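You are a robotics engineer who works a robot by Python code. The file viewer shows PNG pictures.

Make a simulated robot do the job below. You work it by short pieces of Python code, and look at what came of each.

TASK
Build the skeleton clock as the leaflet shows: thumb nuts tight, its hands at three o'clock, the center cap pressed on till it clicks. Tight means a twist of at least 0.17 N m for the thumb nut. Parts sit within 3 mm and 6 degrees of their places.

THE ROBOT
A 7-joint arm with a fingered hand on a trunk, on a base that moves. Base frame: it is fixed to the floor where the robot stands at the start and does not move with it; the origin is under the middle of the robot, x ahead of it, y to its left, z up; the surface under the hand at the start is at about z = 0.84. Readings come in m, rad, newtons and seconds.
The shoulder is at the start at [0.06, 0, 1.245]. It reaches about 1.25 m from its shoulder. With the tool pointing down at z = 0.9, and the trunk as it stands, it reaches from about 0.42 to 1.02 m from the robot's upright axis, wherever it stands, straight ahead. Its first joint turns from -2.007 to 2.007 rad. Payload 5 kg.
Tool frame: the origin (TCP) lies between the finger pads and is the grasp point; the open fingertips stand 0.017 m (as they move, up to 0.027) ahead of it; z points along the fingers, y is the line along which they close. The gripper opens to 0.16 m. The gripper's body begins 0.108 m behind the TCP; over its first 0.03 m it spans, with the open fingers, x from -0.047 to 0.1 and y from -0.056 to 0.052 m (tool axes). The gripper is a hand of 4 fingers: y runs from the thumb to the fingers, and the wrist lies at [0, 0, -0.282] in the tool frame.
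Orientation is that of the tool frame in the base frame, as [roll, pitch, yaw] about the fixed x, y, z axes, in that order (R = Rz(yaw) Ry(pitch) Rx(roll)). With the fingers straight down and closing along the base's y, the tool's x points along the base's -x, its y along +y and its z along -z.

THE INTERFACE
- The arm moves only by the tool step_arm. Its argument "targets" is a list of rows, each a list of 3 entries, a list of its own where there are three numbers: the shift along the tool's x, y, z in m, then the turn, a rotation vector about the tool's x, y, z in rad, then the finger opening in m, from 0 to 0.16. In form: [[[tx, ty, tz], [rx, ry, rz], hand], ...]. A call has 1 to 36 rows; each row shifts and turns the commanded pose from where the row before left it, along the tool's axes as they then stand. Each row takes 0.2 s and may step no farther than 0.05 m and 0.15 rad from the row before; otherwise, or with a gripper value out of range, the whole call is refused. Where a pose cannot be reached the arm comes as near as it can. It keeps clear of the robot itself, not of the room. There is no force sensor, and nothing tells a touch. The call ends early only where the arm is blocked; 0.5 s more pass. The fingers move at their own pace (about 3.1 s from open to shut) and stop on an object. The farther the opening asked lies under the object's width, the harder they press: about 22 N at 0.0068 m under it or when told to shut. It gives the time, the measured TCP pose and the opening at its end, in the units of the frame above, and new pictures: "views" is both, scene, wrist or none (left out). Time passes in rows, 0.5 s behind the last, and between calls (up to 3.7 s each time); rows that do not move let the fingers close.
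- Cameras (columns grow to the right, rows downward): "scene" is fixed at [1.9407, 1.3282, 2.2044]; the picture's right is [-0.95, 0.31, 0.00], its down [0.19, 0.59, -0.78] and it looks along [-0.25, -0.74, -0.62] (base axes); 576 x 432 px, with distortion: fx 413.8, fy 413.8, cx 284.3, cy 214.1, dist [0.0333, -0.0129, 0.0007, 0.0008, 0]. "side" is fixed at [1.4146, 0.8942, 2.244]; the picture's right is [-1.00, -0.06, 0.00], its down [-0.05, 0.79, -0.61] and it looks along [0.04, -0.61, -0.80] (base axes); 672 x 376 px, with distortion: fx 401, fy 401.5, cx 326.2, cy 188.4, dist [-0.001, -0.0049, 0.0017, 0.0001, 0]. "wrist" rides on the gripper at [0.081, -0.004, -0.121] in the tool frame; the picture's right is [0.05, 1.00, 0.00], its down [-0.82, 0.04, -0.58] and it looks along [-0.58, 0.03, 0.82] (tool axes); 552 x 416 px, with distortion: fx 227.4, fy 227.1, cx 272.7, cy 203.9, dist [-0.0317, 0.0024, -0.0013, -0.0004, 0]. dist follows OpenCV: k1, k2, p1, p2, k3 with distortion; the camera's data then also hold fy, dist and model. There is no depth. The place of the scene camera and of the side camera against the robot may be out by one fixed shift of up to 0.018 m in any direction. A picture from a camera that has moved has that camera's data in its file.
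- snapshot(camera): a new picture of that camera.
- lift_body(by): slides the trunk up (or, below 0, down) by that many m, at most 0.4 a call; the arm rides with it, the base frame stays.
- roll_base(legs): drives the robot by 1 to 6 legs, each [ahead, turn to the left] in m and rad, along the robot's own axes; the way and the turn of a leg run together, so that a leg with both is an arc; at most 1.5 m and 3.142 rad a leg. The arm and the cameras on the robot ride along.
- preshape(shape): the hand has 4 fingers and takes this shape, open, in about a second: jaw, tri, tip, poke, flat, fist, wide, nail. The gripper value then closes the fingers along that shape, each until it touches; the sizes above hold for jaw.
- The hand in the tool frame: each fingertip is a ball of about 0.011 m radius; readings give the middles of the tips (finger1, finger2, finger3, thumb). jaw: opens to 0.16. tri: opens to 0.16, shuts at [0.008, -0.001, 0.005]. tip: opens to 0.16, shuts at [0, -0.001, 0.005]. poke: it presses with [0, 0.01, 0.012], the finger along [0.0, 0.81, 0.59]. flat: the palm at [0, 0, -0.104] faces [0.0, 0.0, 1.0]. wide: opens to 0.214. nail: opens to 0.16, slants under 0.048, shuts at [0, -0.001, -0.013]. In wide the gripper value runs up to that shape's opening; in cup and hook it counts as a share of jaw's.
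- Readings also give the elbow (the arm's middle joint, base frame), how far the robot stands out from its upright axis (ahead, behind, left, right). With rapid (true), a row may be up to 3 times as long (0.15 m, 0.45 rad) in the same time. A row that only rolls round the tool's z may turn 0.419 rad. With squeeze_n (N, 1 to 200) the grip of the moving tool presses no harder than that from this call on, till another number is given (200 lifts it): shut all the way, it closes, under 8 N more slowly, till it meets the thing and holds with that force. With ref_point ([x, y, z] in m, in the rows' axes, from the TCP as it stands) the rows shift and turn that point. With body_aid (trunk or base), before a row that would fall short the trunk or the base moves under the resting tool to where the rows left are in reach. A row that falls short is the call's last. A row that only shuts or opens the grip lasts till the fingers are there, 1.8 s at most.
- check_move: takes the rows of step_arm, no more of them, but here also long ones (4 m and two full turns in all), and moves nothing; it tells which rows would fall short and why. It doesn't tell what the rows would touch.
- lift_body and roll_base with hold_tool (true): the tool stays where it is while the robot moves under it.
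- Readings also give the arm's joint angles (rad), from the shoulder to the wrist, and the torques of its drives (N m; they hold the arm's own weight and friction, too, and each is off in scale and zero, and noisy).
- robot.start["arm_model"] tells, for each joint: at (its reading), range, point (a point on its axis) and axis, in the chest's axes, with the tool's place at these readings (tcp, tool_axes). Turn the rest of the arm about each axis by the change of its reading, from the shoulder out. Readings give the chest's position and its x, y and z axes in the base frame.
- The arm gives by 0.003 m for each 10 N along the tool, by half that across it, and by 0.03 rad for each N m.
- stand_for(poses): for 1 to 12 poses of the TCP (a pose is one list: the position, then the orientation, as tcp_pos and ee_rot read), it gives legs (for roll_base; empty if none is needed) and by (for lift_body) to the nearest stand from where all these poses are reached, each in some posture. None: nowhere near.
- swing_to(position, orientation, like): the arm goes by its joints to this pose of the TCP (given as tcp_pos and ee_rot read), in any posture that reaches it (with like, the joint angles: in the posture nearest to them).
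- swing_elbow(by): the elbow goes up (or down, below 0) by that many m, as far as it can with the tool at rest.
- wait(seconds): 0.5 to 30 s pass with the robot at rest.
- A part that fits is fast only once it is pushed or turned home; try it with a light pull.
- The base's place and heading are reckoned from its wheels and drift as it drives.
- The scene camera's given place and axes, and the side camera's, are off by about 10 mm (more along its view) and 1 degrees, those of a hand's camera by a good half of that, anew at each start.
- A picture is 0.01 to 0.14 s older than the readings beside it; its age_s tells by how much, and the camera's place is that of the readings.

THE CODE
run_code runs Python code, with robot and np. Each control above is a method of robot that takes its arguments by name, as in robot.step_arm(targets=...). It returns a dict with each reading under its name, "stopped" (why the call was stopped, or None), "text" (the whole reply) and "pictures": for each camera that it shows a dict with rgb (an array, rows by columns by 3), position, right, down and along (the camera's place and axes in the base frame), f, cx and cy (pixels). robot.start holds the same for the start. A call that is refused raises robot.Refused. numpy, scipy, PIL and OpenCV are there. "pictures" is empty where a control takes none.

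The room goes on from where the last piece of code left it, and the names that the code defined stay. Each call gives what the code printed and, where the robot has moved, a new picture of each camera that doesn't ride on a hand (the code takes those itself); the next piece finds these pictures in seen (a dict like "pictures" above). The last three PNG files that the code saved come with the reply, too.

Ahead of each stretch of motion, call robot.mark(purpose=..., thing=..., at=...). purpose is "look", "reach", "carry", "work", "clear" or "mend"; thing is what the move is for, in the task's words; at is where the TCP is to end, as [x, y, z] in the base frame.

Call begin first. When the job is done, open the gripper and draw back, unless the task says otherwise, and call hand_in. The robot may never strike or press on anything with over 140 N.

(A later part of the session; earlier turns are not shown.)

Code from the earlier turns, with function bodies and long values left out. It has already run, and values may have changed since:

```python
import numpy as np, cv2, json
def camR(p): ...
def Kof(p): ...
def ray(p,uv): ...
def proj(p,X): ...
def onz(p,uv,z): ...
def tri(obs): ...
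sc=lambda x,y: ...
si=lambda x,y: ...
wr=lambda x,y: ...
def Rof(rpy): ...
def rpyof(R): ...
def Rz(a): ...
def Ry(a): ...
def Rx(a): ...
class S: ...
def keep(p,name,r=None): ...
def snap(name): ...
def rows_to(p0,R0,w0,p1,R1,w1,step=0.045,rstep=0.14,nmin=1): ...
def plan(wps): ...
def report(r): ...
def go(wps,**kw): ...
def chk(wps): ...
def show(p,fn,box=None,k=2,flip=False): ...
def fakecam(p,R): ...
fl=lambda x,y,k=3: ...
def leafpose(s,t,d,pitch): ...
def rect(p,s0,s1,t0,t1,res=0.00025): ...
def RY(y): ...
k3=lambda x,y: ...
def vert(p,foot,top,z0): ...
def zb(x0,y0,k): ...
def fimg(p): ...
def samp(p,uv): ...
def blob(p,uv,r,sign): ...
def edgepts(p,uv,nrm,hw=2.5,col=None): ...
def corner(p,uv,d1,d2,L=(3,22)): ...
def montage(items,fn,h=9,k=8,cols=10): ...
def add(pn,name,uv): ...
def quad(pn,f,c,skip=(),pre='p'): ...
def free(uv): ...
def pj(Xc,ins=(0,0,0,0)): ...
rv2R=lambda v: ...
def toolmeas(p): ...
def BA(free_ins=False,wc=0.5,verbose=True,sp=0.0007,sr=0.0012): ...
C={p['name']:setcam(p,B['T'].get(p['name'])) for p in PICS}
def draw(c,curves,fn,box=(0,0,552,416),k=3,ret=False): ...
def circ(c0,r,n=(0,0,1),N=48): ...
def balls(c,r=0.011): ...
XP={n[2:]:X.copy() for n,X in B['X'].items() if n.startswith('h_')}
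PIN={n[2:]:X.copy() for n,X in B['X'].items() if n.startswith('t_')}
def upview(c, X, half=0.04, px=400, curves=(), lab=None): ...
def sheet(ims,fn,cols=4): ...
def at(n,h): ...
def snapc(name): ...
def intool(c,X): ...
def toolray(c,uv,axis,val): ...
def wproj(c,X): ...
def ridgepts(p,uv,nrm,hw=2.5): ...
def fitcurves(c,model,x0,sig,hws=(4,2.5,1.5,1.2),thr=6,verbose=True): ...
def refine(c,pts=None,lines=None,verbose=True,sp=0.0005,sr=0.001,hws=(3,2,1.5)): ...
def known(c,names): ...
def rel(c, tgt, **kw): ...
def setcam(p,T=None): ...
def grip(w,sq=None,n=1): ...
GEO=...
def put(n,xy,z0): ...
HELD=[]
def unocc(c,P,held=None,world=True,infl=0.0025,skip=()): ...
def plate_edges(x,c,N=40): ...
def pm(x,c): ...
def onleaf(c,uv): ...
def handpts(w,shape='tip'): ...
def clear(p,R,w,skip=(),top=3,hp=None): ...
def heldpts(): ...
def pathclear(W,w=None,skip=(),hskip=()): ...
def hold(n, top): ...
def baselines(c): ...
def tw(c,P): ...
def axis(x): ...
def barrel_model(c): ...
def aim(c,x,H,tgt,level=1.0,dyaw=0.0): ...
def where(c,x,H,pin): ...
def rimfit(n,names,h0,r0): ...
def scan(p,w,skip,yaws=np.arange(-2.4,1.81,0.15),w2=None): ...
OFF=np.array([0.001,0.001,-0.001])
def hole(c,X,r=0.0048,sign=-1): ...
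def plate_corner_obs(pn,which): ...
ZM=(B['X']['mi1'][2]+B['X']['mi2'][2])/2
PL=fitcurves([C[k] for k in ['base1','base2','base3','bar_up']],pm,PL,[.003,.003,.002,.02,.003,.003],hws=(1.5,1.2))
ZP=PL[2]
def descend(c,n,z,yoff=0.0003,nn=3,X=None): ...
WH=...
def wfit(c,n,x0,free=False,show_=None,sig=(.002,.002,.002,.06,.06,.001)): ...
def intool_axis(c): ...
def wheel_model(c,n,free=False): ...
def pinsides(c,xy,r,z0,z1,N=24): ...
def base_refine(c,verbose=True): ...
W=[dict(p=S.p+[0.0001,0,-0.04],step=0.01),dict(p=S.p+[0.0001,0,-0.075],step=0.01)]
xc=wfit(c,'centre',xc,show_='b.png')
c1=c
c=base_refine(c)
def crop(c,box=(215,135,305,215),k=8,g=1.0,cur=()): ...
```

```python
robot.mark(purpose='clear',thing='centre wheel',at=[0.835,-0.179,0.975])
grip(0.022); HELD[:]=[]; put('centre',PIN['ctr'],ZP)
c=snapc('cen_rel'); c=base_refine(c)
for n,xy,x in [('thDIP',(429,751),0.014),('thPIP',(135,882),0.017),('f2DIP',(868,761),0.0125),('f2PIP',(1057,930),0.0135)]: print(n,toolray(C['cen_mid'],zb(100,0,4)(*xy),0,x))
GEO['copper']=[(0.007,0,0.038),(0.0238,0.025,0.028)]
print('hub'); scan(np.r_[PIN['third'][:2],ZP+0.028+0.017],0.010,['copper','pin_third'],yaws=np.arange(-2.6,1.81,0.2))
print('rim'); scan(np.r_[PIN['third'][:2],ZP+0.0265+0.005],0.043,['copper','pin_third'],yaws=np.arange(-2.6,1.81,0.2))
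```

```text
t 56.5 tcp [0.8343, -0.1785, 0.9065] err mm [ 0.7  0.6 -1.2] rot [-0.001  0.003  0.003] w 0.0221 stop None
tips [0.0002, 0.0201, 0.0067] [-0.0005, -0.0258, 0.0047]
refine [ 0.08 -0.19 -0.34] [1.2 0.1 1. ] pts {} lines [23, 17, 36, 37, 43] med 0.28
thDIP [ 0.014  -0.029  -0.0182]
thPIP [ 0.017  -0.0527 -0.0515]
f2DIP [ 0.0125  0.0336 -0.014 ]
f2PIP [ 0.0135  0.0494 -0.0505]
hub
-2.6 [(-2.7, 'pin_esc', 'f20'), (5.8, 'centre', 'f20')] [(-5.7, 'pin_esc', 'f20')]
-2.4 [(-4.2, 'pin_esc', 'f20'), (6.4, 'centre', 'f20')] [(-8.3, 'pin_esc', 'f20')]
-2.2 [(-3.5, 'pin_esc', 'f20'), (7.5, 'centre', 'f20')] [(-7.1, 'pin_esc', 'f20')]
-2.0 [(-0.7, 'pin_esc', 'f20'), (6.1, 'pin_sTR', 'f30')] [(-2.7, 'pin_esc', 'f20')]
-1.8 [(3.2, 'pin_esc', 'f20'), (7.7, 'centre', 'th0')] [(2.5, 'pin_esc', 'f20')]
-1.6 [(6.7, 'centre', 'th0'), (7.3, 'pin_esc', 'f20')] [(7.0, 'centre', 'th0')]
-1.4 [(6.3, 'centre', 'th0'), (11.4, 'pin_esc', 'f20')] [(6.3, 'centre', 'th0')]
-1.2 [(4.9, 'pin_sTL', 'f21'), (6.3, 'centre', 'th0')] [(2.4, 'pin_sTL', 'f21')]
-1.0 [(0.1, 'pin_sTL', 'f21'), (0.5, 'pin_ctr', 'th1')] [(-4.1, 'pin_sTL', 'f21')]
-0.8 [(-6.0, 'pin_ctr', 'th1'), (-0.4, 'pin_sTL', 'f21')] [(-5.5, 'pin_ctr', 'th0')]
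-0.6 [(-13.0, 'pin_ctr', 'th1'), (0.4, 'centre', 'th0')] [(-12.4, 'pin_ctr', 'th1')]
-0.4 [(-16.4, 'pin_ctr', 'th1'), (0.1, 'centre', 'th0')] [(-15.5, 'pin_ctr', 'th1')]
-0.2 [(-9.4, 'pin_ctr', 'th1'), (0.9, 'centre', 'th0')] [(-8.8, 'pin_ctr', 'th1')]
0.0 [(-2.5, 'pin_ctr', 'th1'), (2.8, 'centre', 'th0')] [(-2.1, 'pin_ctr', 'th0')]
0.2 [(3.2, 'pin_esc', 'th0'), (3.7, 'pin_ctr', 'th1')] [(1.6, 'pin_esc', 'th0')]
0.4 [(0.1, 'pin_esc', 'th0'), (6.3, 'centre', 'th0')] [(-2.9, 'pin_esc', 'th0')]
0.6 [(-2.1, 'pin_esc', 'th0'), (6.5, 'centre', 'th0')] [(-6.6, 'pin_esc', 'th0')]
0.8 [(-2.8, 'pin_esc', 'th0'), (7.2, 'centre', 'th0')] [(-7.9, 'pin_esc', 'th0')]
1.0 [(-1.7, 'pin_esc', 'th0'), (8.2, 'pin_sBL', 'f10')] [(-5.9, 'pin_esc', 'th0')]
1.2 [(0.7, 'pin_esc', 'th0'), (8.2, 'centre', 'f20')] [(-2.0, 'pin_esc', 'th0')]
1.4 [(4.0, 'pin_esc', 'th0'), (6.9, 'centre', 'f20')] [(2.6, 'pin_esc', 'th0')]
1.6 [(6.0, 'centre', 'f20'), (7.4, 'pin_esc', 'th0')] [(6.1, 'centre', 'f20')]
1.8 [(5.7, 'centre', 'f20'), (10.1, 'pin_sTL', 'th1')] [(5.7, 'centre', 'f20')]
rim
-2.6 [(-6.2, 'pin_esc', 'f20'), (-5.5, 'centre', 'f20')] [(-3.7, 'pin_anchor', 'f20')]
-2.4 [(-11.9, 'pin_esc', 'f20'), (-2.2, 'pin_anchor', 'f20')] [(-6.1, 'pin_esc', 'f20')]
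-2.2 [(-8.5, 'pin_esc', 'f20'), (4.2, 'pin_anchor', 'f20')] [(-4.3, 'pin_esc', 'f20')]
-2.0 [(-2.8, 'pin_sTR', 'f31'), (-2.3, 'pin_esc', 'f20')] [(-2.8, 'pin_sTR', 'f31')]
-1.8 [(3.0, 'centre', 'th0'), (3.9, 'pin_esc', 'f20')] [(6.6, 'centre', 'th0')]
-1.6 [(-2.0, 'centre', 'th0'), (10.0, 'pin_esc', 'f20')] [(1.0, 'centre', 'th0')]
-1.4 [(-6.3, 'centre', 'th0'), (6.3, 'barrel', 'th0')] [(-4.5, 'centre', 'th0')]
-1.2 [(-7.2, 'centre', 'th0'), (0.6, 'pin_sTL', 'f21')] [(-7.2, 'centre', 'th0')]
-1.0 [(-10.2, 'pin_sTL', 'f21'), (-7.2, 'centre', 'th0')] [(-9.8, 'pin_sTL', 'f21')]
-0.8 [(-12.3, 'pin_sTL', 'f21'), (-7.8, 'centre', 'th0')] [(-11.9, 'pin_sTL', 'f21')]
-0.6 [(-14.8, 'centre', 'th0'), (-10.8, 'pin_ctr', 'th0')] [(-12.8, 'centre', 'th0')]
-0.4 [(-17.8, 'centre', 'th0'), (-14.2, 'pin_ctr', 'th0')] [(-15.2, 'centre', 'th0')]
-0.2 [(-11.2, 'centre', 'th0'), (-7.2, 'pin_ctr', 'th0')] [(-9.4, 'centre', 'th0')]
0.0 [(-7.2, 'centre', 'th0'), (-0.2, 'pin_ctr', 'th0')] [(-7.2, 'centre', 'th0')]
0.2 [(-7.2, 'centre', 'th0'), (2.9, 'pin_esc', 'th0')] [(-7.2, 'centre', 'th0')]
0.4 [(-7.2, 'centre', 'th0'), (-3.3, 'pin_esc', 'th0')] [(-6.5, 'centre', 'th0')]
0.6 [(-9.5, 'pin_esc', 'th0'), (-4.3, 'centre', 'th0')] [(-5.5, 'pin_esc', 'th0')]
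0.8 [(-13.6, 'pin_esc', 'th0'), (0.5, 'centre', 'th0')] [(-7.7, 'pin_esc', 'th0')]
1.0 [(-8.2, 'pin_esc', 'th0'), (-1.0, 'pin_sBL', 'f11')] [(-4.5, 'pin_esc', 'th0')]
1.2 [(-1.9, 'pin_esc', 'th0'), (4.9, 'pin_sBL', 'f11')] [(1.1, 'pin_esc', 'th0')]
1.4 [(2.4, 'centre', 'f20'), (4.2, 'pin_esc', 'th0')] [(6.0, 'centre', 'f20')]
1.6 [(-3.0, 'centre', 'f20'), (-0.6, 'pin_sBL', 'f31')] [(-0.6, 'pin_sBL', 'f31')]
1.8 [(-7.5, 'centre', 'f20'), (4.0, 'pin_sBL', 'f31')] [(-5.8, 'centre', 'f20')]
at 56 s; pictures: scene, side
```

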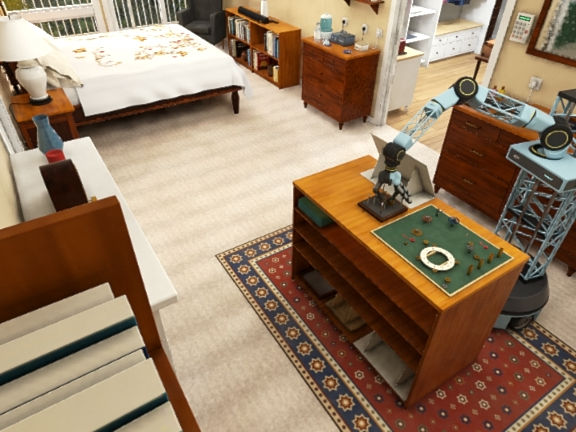

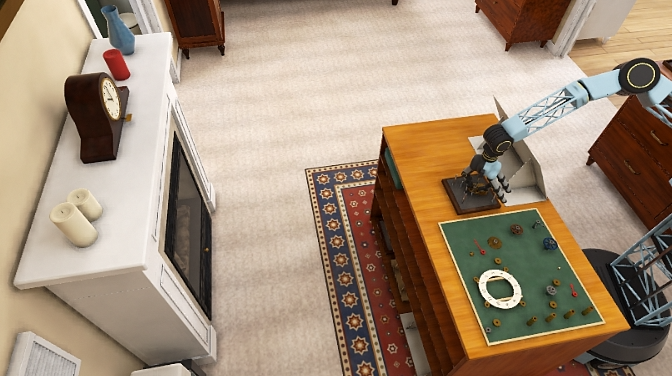

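```python
def handpts(w,shape='tip'):
    y=w/2+0.0115; I=lambda v:np.interp(w,[0,.01,.032,.047,.066,.16],v)
    f2=[(0,y-0.001,0.006,0.011),(0,I([.029,.0336,.0438,.0508,.0545,.0817]),I([-.014,-.014,-.0145,-.016,-.017,-.0245]),0.013),(0,I([.046,.0494,.0563,.0617,.0635,.067]),I([-.05,-.0505,-.053,-.054,-.055,-.062]),0.0145),(0,0.035,-0.108,0.016)]
    th=[(0,-y-0.002,0.004,0.0125),(0,-I([.025,.029,.037,.0432,.0535,.083]),I([-.018,-.018,-.019,-.02,-.021,-.02]),0.0145),(0,-I([.05,.0527,.059,.0623,.0677,.065]),I([-.051,-.0515,-.0534,-.056,-.06,-.059]),0.017),(0,-0.04,-0.108,0.018)]
    ch=[f2,th]
    for sx in(1,-1): ch.append([(sx*.03,0.124,-0.014,0.011),(sx*.03,0.102,-0.0376,0.013),(sx*.03,0.0756,-0.068,0.0145),(sx*.03,0.035,-0.108,0.016)])
    P=[];L=[]
    for nm,cn in zip(['f2','th','f1','f3'],ch):
        cn=np.array(cn)
        for i in range(len(cn)-1):
            for t in np.linspace(0,1,8): P.append(cn[i]*(1-t)+cn[i+1]*t); L.append(nm+str(i))
    for x in np.linspace(-0.032,0.032,4):
        for yy in np.linspace(-0.04,0.04,5): P.append([x,yy,-0.123,0.016]); L.append('body')
    return np.vstack([P,[[0.09,0.003,-0.137,0.023],[0.065,0,-0.15,0.015],[0,0,-0.16,0.055],[0,0,-0.22,0.045],[0,0,-0.282,0.06]]]),L+['cam','cam','palm','wrist','wrist']
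put('copper',XP['copper'],ZM)
tg=np.r_[XP['copper'][:2],0.916]-OFF
W1=[dict(p=S.p+[0,0,0.035],step=0.018,w=0.022),dict(p=[S.p[0],S.p[1],0.982],step=0.025)]
W2=[dict(p=[0.835,-0.10,0.99],R=RY(0.45),w=0.03),dict(p=[0.76,-0.02,0.975],R=RY(-0.55)),dict(p=[tg[0]+0.003,tg[1],0.945],R=RY(-1.4)),dict(p=tg,R=RY(-1.45),step=0.015)]
if pathclear(W1+W2,skip=['centre'])>3:
    go(W1); c=snapc('cen_up'); c=base_refine(c)
    xw=fitcurves(c,lambda x:[(circ(x[:3],WH['centre']['ri'],(0,0,-1),N=120),WH['centre']['col'],unocc(c,circ(x[:3],WH['centre']['ri'],(0,0,-1),N=120),skip=['centre']))],np.r_[PIN['ctr'][:2],ZP+0.0212],[.0003,.0003,.003]); print('wheel top above plate',xw[2]-ZP)
    draw(c,[circ(np.r_[PIN['ctr'][:2],ZP+0.0212],0.0217),circ(np.r_[PIN['ctr'][:2],ZP+0.0362],0.007)],'b.png',box=(160,20,400,230),k=5)
    robot.mark(purpose='reach',thing='copper wheel',at=[*XP['copper'][:2],0.895])
    go(W2); c=snapc('cop_pre'); draw(c,[circ(XP[n],0.007) for n in XP if n not in('barrel','centre')],'a.png',k=3)
```

```text
[ 0.834 -0.179  0.943] (7.7, 'pin_ctr', 'th0') 
[ 0.834 -0.179  0.982] (7.7, 'pin_ctr', 'th0') 
[ 0.835 -0.1    0.99 ] (17.3, 'pin_ctr', 'th0') 
[ 0.76  -0.02   0.975] (51.0, 'pin_ctr', 'th0') 
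[0.698 0.01  0.945] (44.7, 'copper', 'f20') 
[0.695 0.01  0.917] (18.5, 'copper', 'f20') 
t 57.8 tcp [0.834, -0.1766, 0.9791] err mm [ 0.4  2.5 -2.9] rot [0.001 0.001 0.003] w 0.0214 stop None
refine [ 0.49  0.33 -0.68] [0.4 0.5 0.5] pts {} lines [20, 17, 39, 39, 43] med 0.22
fit [ 0.8354 -0.1791  0.885 ] sd [0.0001 0.0001 0.0004] n [99] med px 0.12
wheel top above plate 0.019804908064302684
t 62.8 tcp [0.6959, 0.0103, 0.9145] err mm [ 0.9  0.6 -2.5] rot [0.002 0.003 0.003] w 0.0289 stop None
code22:18: RuntimeWarning: invalid value encountered in cast
  else: cv2.polylines(im,[np.round(uv*16).astype(np.int32)],False,col,1,cv2.LINE_AA,4)
at 63 s; pictures: scene, side, b.png, a.png
```

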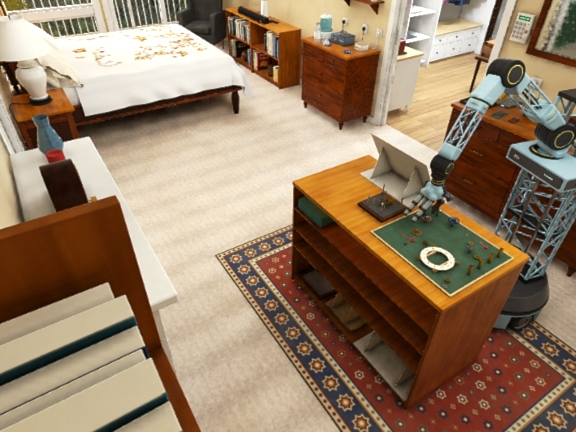

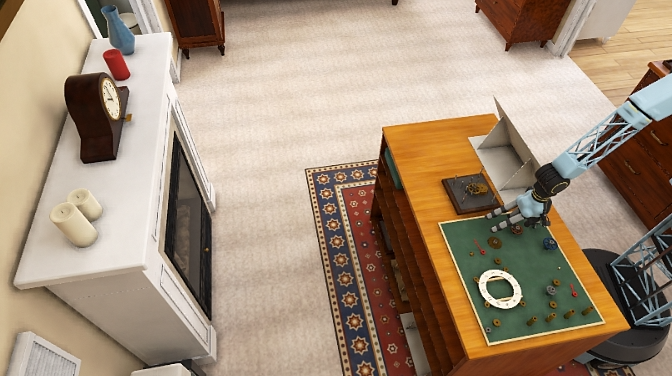

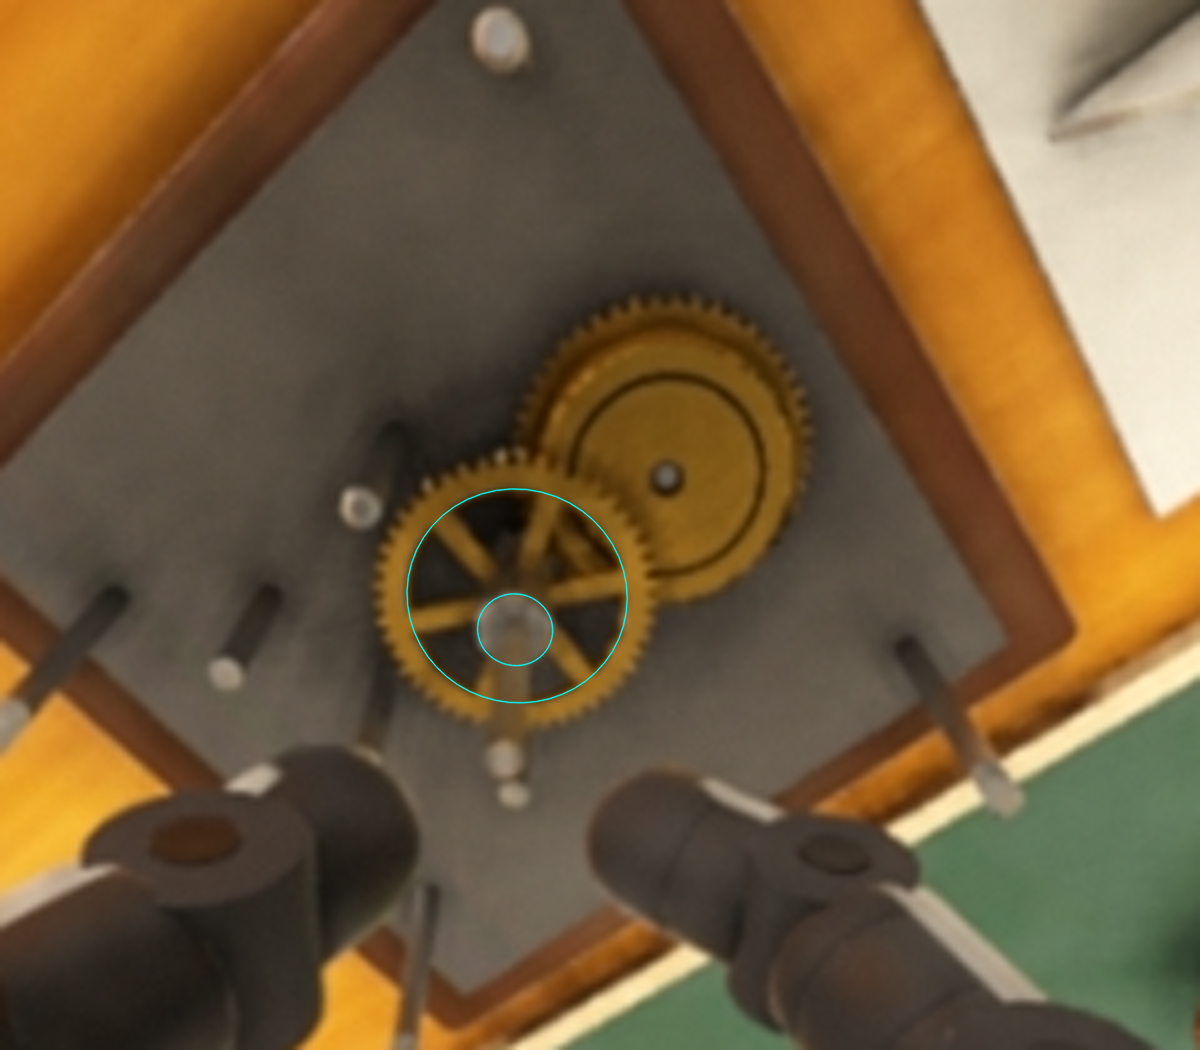

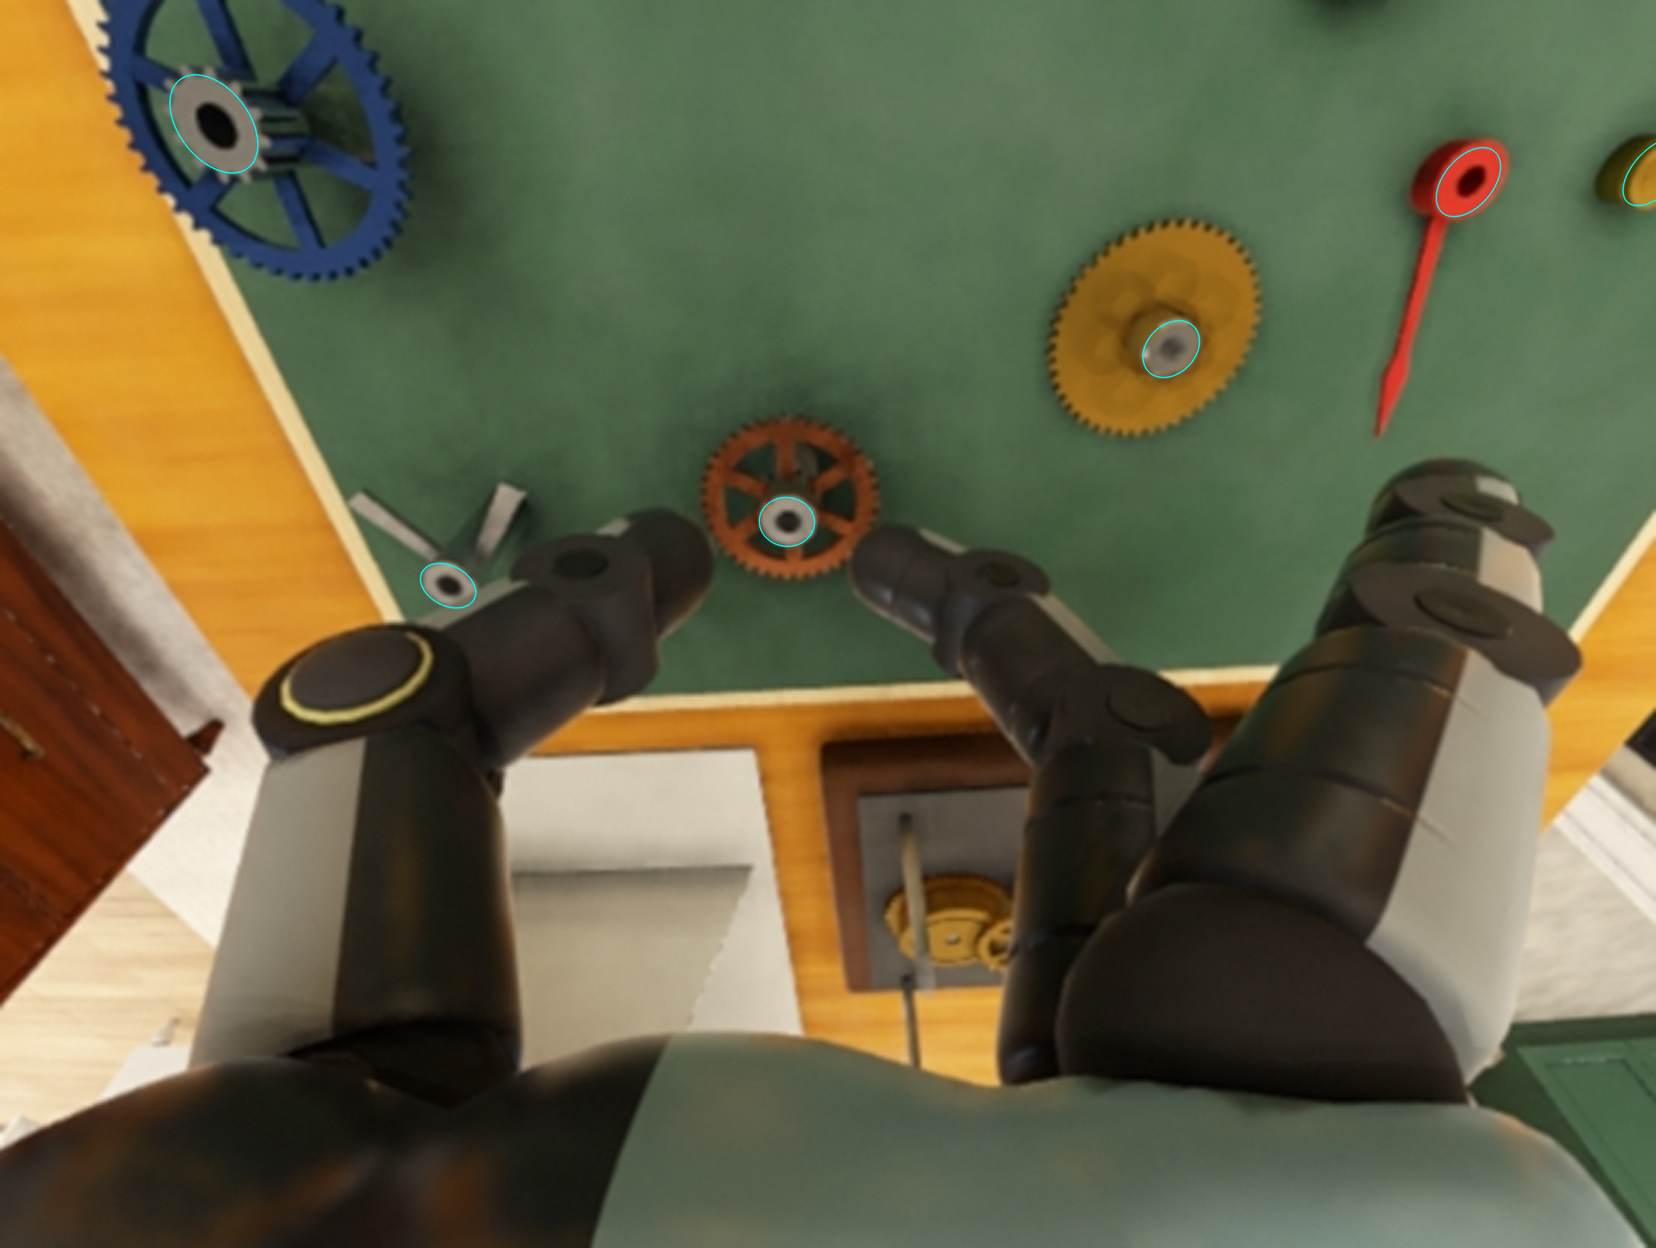

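```python
c=refine(c,known(c,['copper','blue','anchor','mhand']))
x=wfit(c,'copper',[*intool(c,XP['copper']),*intool_axis(c),0.0032],free=True,sig=(1e-4,1e-4,1e-4,1e-3,1e-3,.001),show_='b.png'); WH['copper'].update(d=x[6],ri=x[7],rh=x[8])
def descend(c,n,z,yoff=-0.0008,nn=3,X=None,w=None):
    X=onz(c,hole(c,XP[n]),XP[n][2]) if X is None else X; print('part',X,'moved mm',np.round((X-XP[n])*1e3,1))
    assert np.linalg.norm(X-XP[n])<0.003
    kw={} if w is None else dict(w=w)
    return go([rel(c,np.r_[X[:2],z]-c['T'][1]@[0,yoff,0],n=nn,**kw)])
descend(c,'copper',XP['copper'][2]+0.0072,w=0.021,nn=4)
c=snapc('cop_down'); c=refine(c,known(c,['blue','hourw','mhand'])); print(c['T'][0],intool(c,XP['copper']),S.last['fingertips'])
x=wfit(c,'copper',[*intool(c,XP['copper']),*intool_axis(c),0.0032],show_='a.png')
```

```text
refine [-0.41 -0.13 -0.01] [-0.3  0.6 -1.2] pts {'copper': [0.1, 0.1], 'blue': [-0.1, -0.2], 'anchor': [0.2, 0.0], 'mhand': [-0.2, 0.1]} lines [] med 0.46
fit [-0.0005  0.0009  0.0275 -0.0017  0.0026  0.0032  0.0099  0.0177  0.0071] sd [0.0001 0.     0.0001 0.001  0.001  0.0001 0.0002 0.     0.0001] n [46, 54, 21, 15] med px 0.12
part [0.6959 0.0108 0.8872] moved mm [-0.1  0.1  0. ]
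t 64.0 tcp [0.6968, 0.0103, 0.8953] err mm [ 0.2  0.9 -1.4] rot [0.002 0.002 0.005] w 0.0231 stop None
refine [-0.44 -0.64  0.13] [-0.3  0.2 -1.4] pts {'blue': [-0.0, -0.1], 'hourw': [0.1, 0.2], 'mhand': [-1.4, 0.0]} lines [] med 0.28
[0.6968 0.0106 0.8957] [ 0.0002 -0.0008  0.0085] [[0.0298, 0.123, -0.0146], [0.0009, 0.0176, 0.0052], [-0.0292, 0.1245, -0.0136], [-0.0001, -0.0245, 0.0026]]
fit [ 0.0008  0.0006  0.0071  0.002  -0.0263  0.0032] sd [0.0002 0.0001 0.0004 0.0057 0.0086 0.0001] n [37, 28, 21, 15] med px 0.14
at 64 s; pictures: scene, side, b.png, a.png
```

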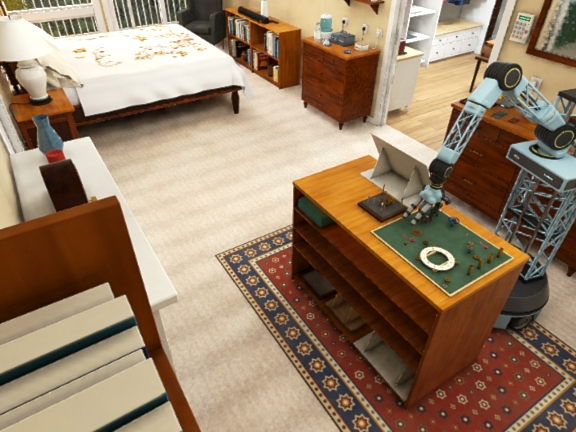

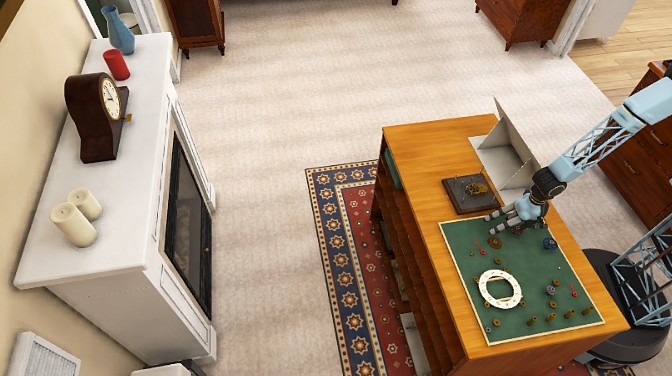

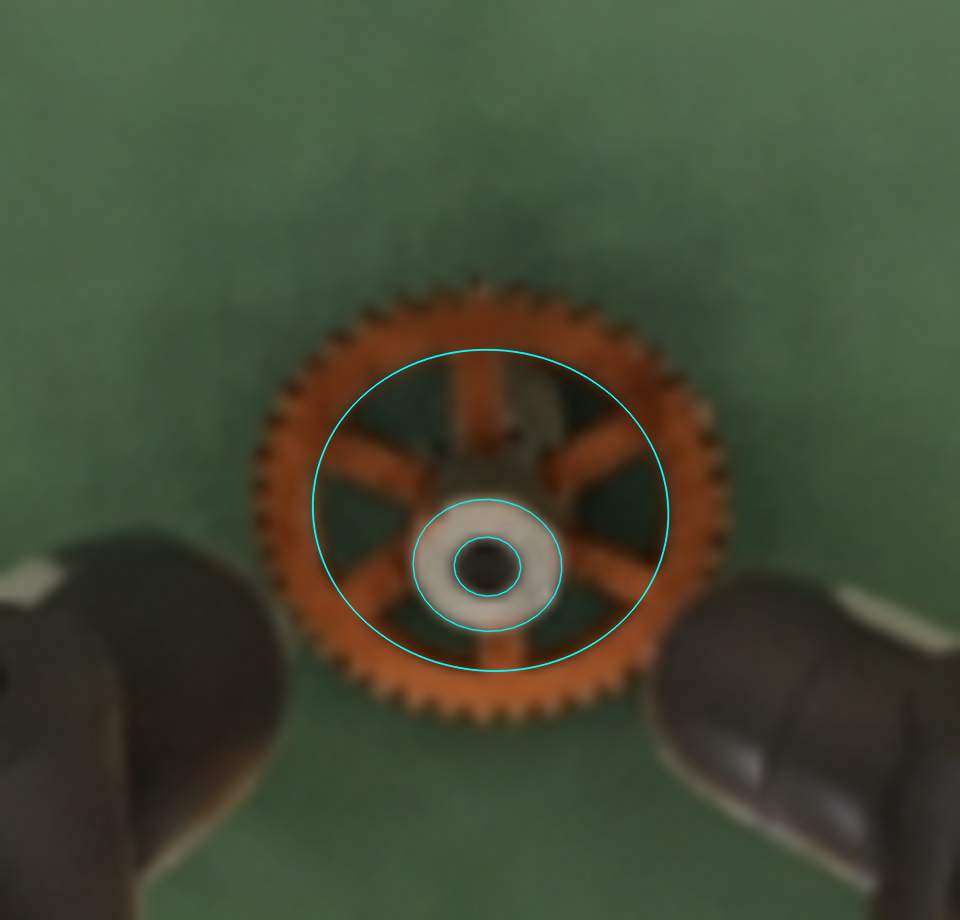

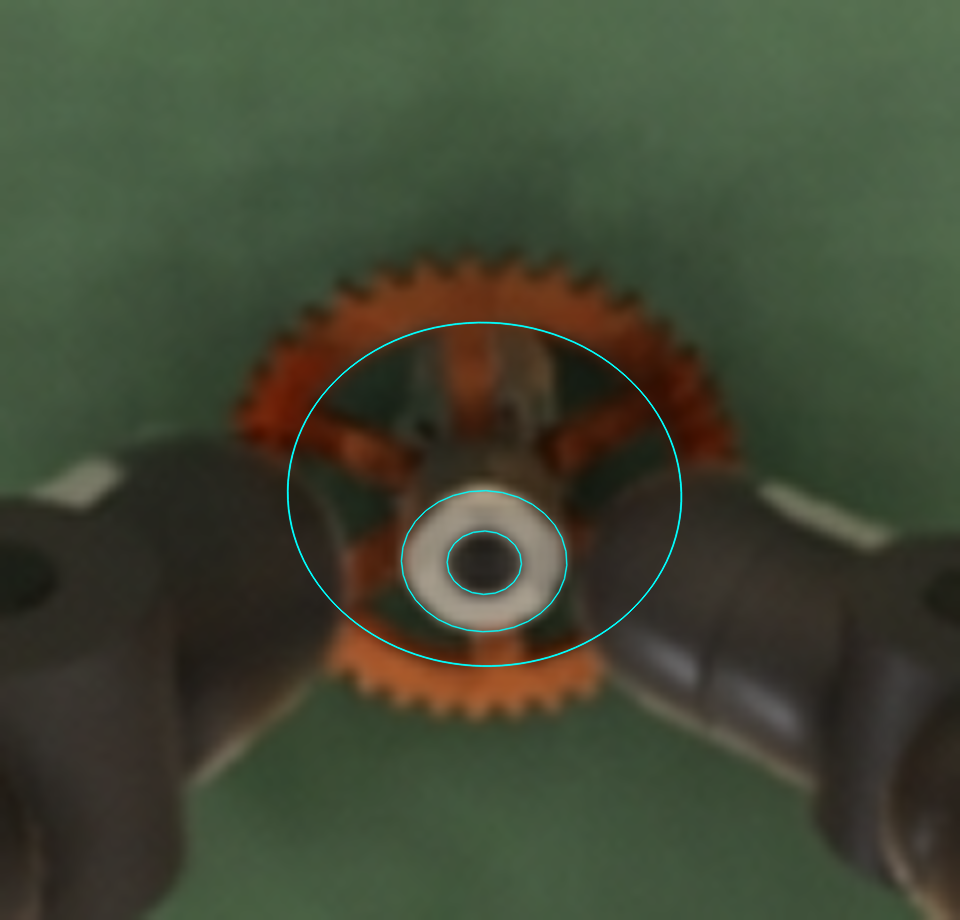

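```python
grip(0.0,6)
c=snapc('cop_grip'); c=refine(c,known(c,['blue','hourw'])); print(c['T'][0])
xk=wfit(c,'copper',x,show_='a.png')
robot.mark(purpose='carry',thing='copper wheel',at=[*PIN['third'][:2],0.911])
go([dict(p=S.p+[0,0,0.012],step=0.004)])
c=snapc('cop_lift'); xk=wfit(c,'copper',xk,show_='b.png'); print(S.last['fingertips'])
```

```text
t 69.2 tcp [0.6973, 0.0104, 0.8958] err mm [ 0.7  1.  -0.9] rot [0.002 0.001 0.005] w 0.0205 stop None
tips [-0.0002, 0.0213, 0.0056] [0.0001, -0.0233, 0.0041]
refine [-0.55 -0.47  0.17] [-0.1  0.  -0.9] pts {'blue': [-0.0, -0.1], 'hourw': [-0.1, 0.2]} lines [] med 0.28
[0.6974 0.0108 0.8962]
fit [ 0.0006  0.0007  0.0075  0.0048 -0.0495  0.0032] sd [0.0002 0.0001 0.0004 0.0062 0.0096 0.0001] n [35, 27, 21, 15] med px 0.14
t 70.2 tcp [0.6961, 0.0102, 0.9065] err mm [-0.5  0.8 -2.2] rot [0.002 0.002 0.005] w 0.0209 stop None
fit [ 0.0022  0.0014  0.0013  0.2833 -0.2219  0.0037] sd [0.0005 0.0002 0.0009 0.0251 0.0385 0.0002] n [29, 0, 12, 12] med px 0.37
[[0.0293, 0.1247, -0.0145], [-0.0001, 0.0215, 0.0067], [-0.0301, 0.1247, -0.0151], [0.0002, -0.0237, 0.0036]]
at 70 s; pictures: scene, side, a.png, b.png
```

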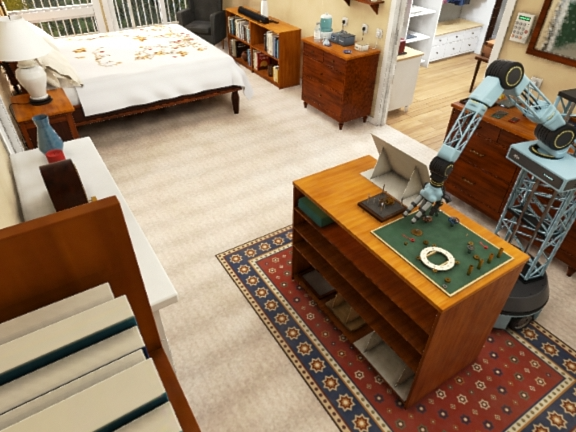

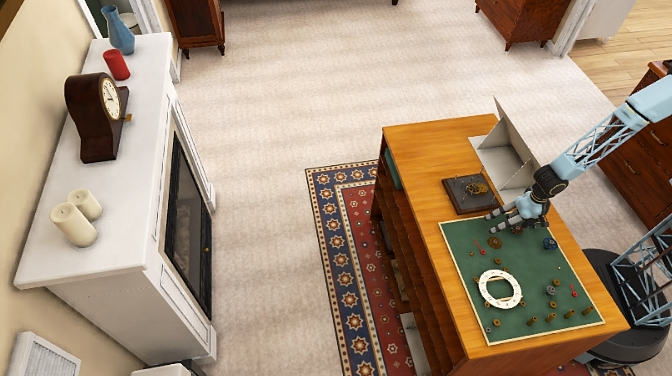

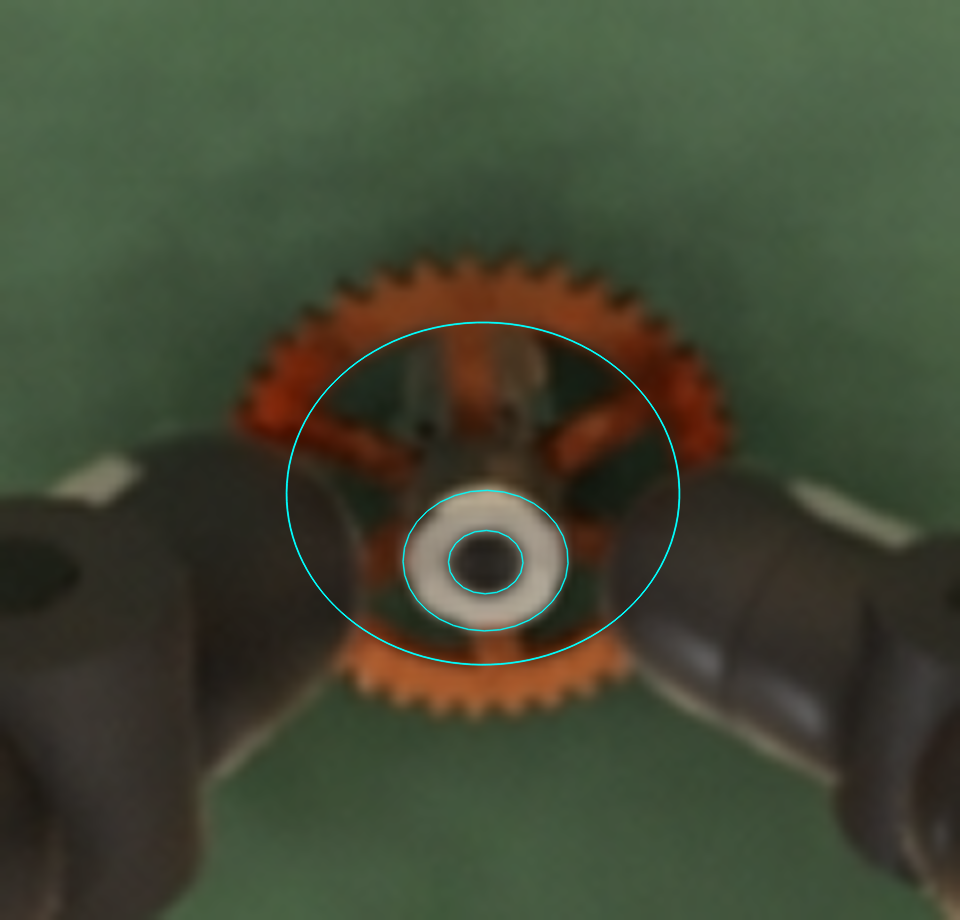

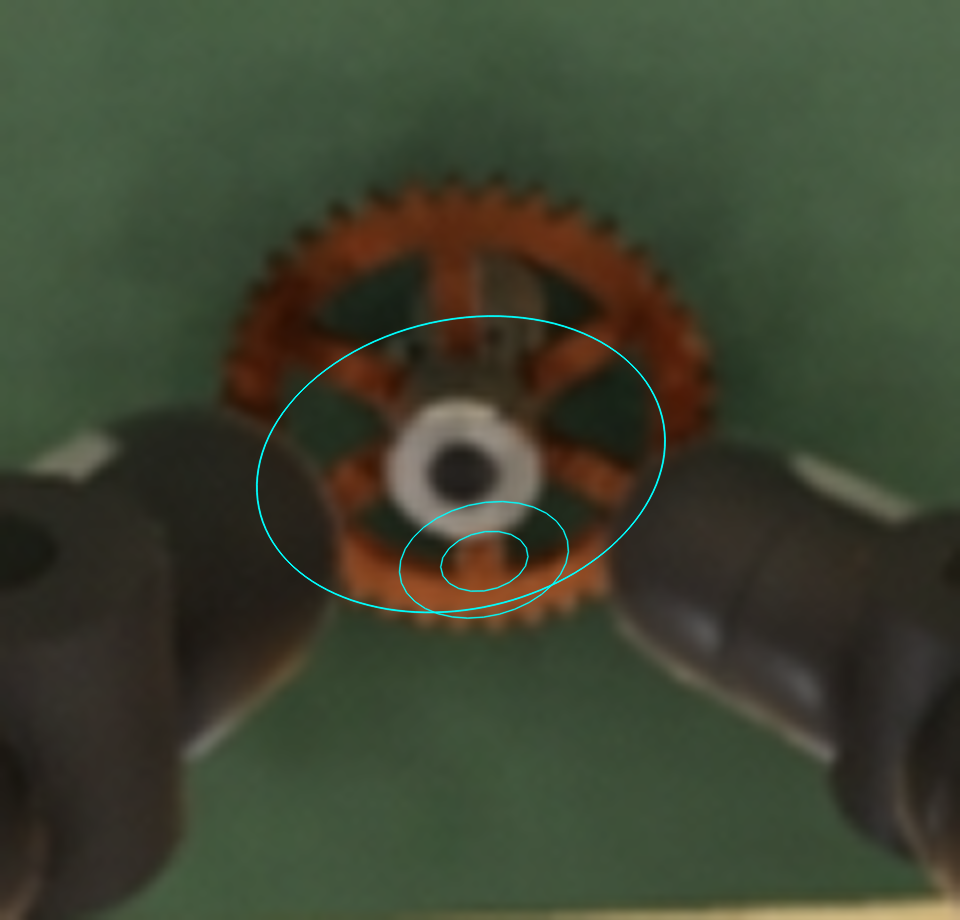

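```python
c=refine(c,known(c,['blue','hourw','anchor','mhand']))
X=onz(c,hole(c,XP['copper']),XP['copper'][2]); print(X-XP['copper']); XP['copper']=X
robot.mark(purpose='mend',thing='copper wheel',at=[*X[:2],0.897])
Rr=RY(-1.45)@Rx(-0.05)
def gripoff(R): return R@np.array([0,-0.0008,0.006])*[1,1,0]
tgt=X+[0,0,0.0105]-gripoff(Rr)
go([dict(p=S.p+(tgt-c['T'][0]),R=Rr,w=0.019,n=4)])
c=snapc('cop_down2'); c=refine(c,known(c,['blue','hourw'])); print(c['T'][0],tgt,intool(c,XP['copper']),intool_axis(c),S.last['fingertips'])
x=wfit(c,'copper',[*intool(c,XP['copper']),*intool_axis(c),0.0032],show_='a.png')
```

```text
refine [ 0.69  0.01 -0.06] [-0.2  0.2 -1.7] pts {'blue': [-0.1, -0.1], 'hourw': [0.6, 0.2], 'anchor': [0.3, 0.0], 'mhand': [-0.2, 0.0]} lines [] med 0.59
[-0.0003  0.0001  0.    ]
t 71.8 tcp [0.6955, 0.0102, 0.8956] err mm [-0.5  0.8 -4.2] rot [0.001 0.003 0.003] w 0.0187 stop None
refine [-0.27 -0.13  0.44] [ 0.   0.  -0.1] pts {'blue': [-0.0, -0.0], 'hourw': [0.0, 0.0]} lines [] med 0.08
[0.6954 0.0109 0.897 ] [0.6961 0.0109 0.8977] [-0.0002 -0.0002  0.0098] [-0.0017 -0.0472] [[0.0293, 0.1247, -0.0145], [-0.0003, 0.0191, 0.0071], [-0.03, 0.1244, -0.0146], [0.0007, -0.0228, 0.0048]]
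fit [ 0.0004 -0.0001  0.0089 -0.0001 -0.0429  0.0032] sd [0.0002 0.0001 0.0005 0.0069 0.0098 0.0001] n [36, 25, 21, 15] med px 0.14
at 72 s; pictures: scene, side, a.png
```

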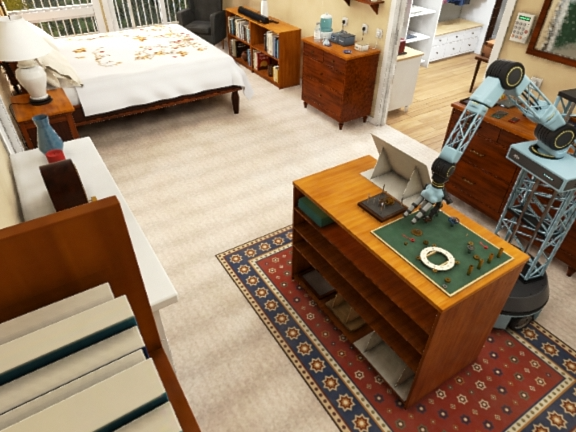

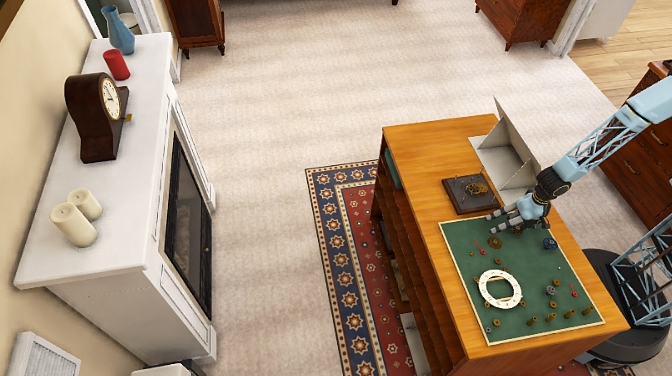

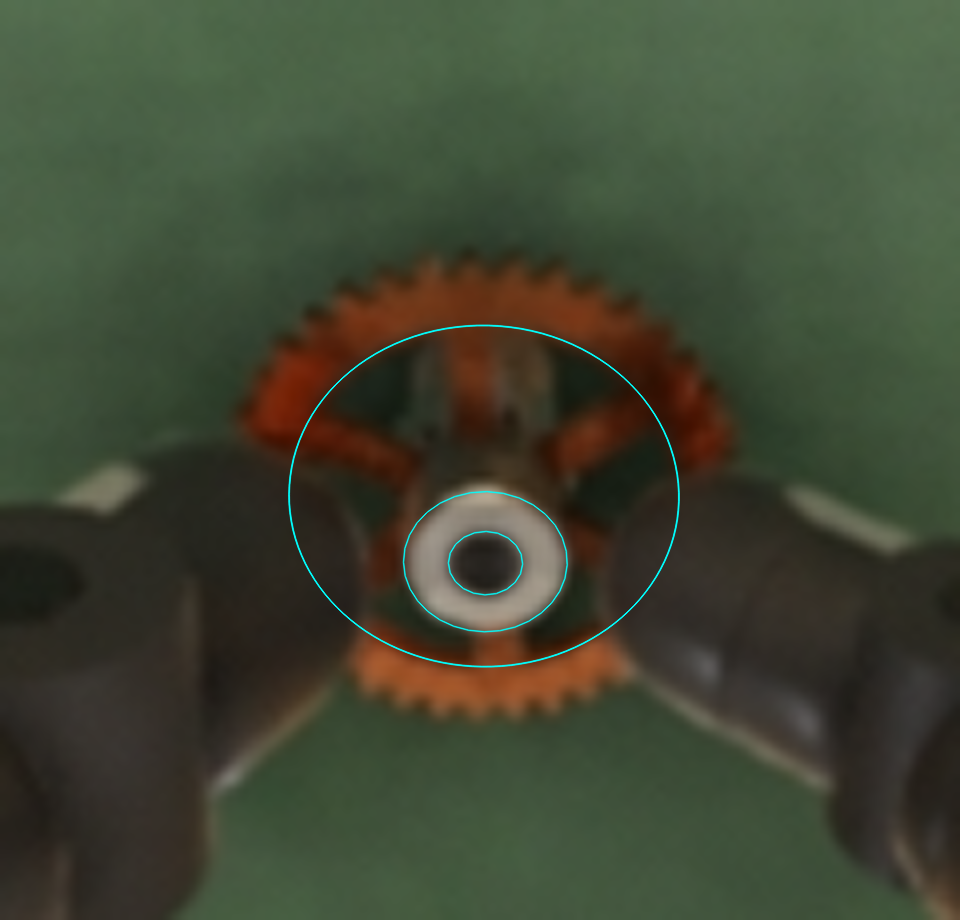

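```python
grip(0.0,6)
c=snapc('cop_grip2'); c=refine(c,known(c,['blue','hourw'])); print(c['T'][0],intool(c,XP['copper']))
xk=wfit(c,'copper',x,show_='a.png')
```

```text
t 73.0 tcp [0.695, 0.0102, 0.8955] err mm [-1.   0.8 -4.3] rot [0.001 0.005 0.005] w 0.0113 stop None
tips [0.0001, 0.0139, 0.0056] [0.0, -0.0209, 0.0045]
refine [-0.17 -0.18  0.51] [-0.  -0.  -0.6] pts {'blue': [-0.0, -0.1], 'hourw': [-0.0, 0.2]} lines [] med 0.15
[0.695  0.0109 0.8969] [-0.0002  0.0002  0.0098]
fit [ 0.0014 -0.0007  0.0082 -0.0307  0.0189  0.0031] sd [0.0002 0.0001 0.0005 0.0075 0.0144 0.0001] n [32, 14, 21, 15] med px 0.14
at 73 s; pictures: scene, side, a.png
```

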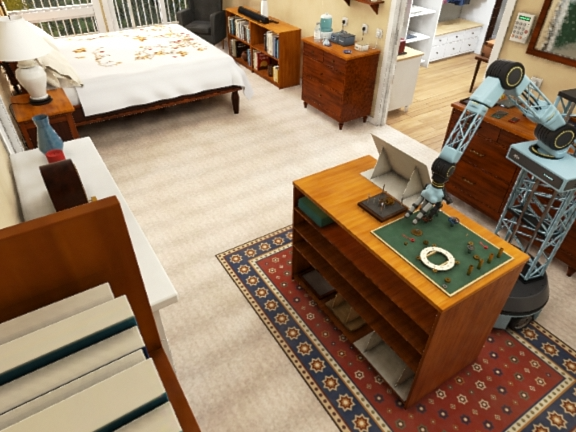

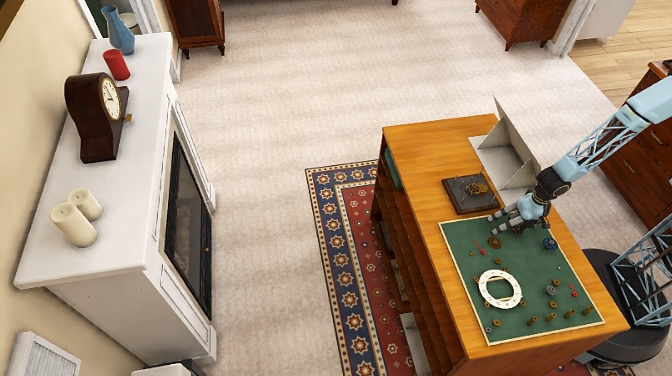

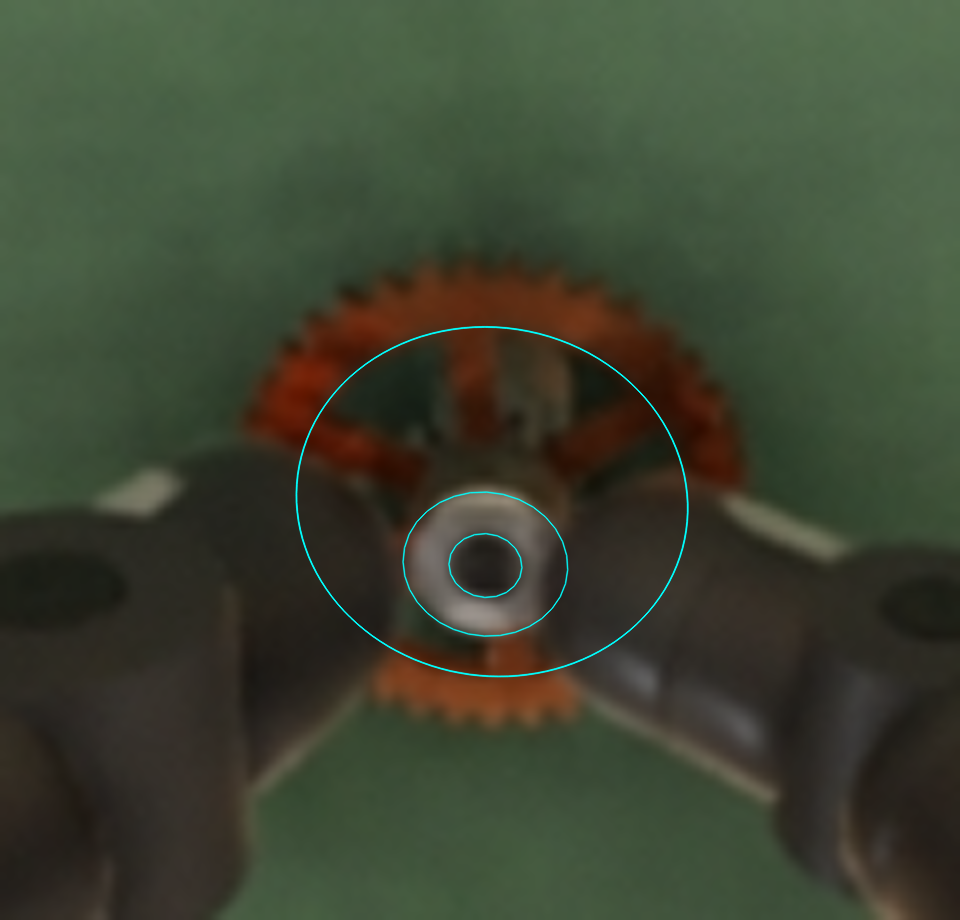

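```python
r=robot.wait(seconds=0.8); S.last=r; report(r); print(r['fingertips'])
c=snapc('cop_grip3'); c=refine(c,known(c,['blue','hourw'])); print(c['T'][0],intool(c,XP['copper']))
xk=wfit(c,'copper',xk,show_='a.png')
```

```text
t 73.8 tcp [0.6951, 0.0103, 0.8956] err mm [-0.9  0.9 -4.2] rot [0.001 0.005 0.005] w 0.0113 stop None
[[0.0302, 0.0965, 0.0039], [0.0001, 0.0139, 0.0056], [-0.0304, 0.0987, 0.0025], [0.0, -0.0209, 0.0045]]
refine [-0.21 -0.16  0.38] [-0.  -0.  -0.5] pts {'blue': [-0.0, -0.0], 'hourw': [-0.0, 0.1]} lines [] med 0.12
[0.695  0.0109 0.8969] [-0.0003  0.0001  0.0097]
fit [ 0.0016 -0.0008  0.0081 -0.0353  0.0225  0.0031] sd [0.0002 0.0001 0.0005 0.0071 0.0129 0.0001] n [32, 14, 21, 15] med px 0.15
at 74 s; pictures: scene, side, a.png
```

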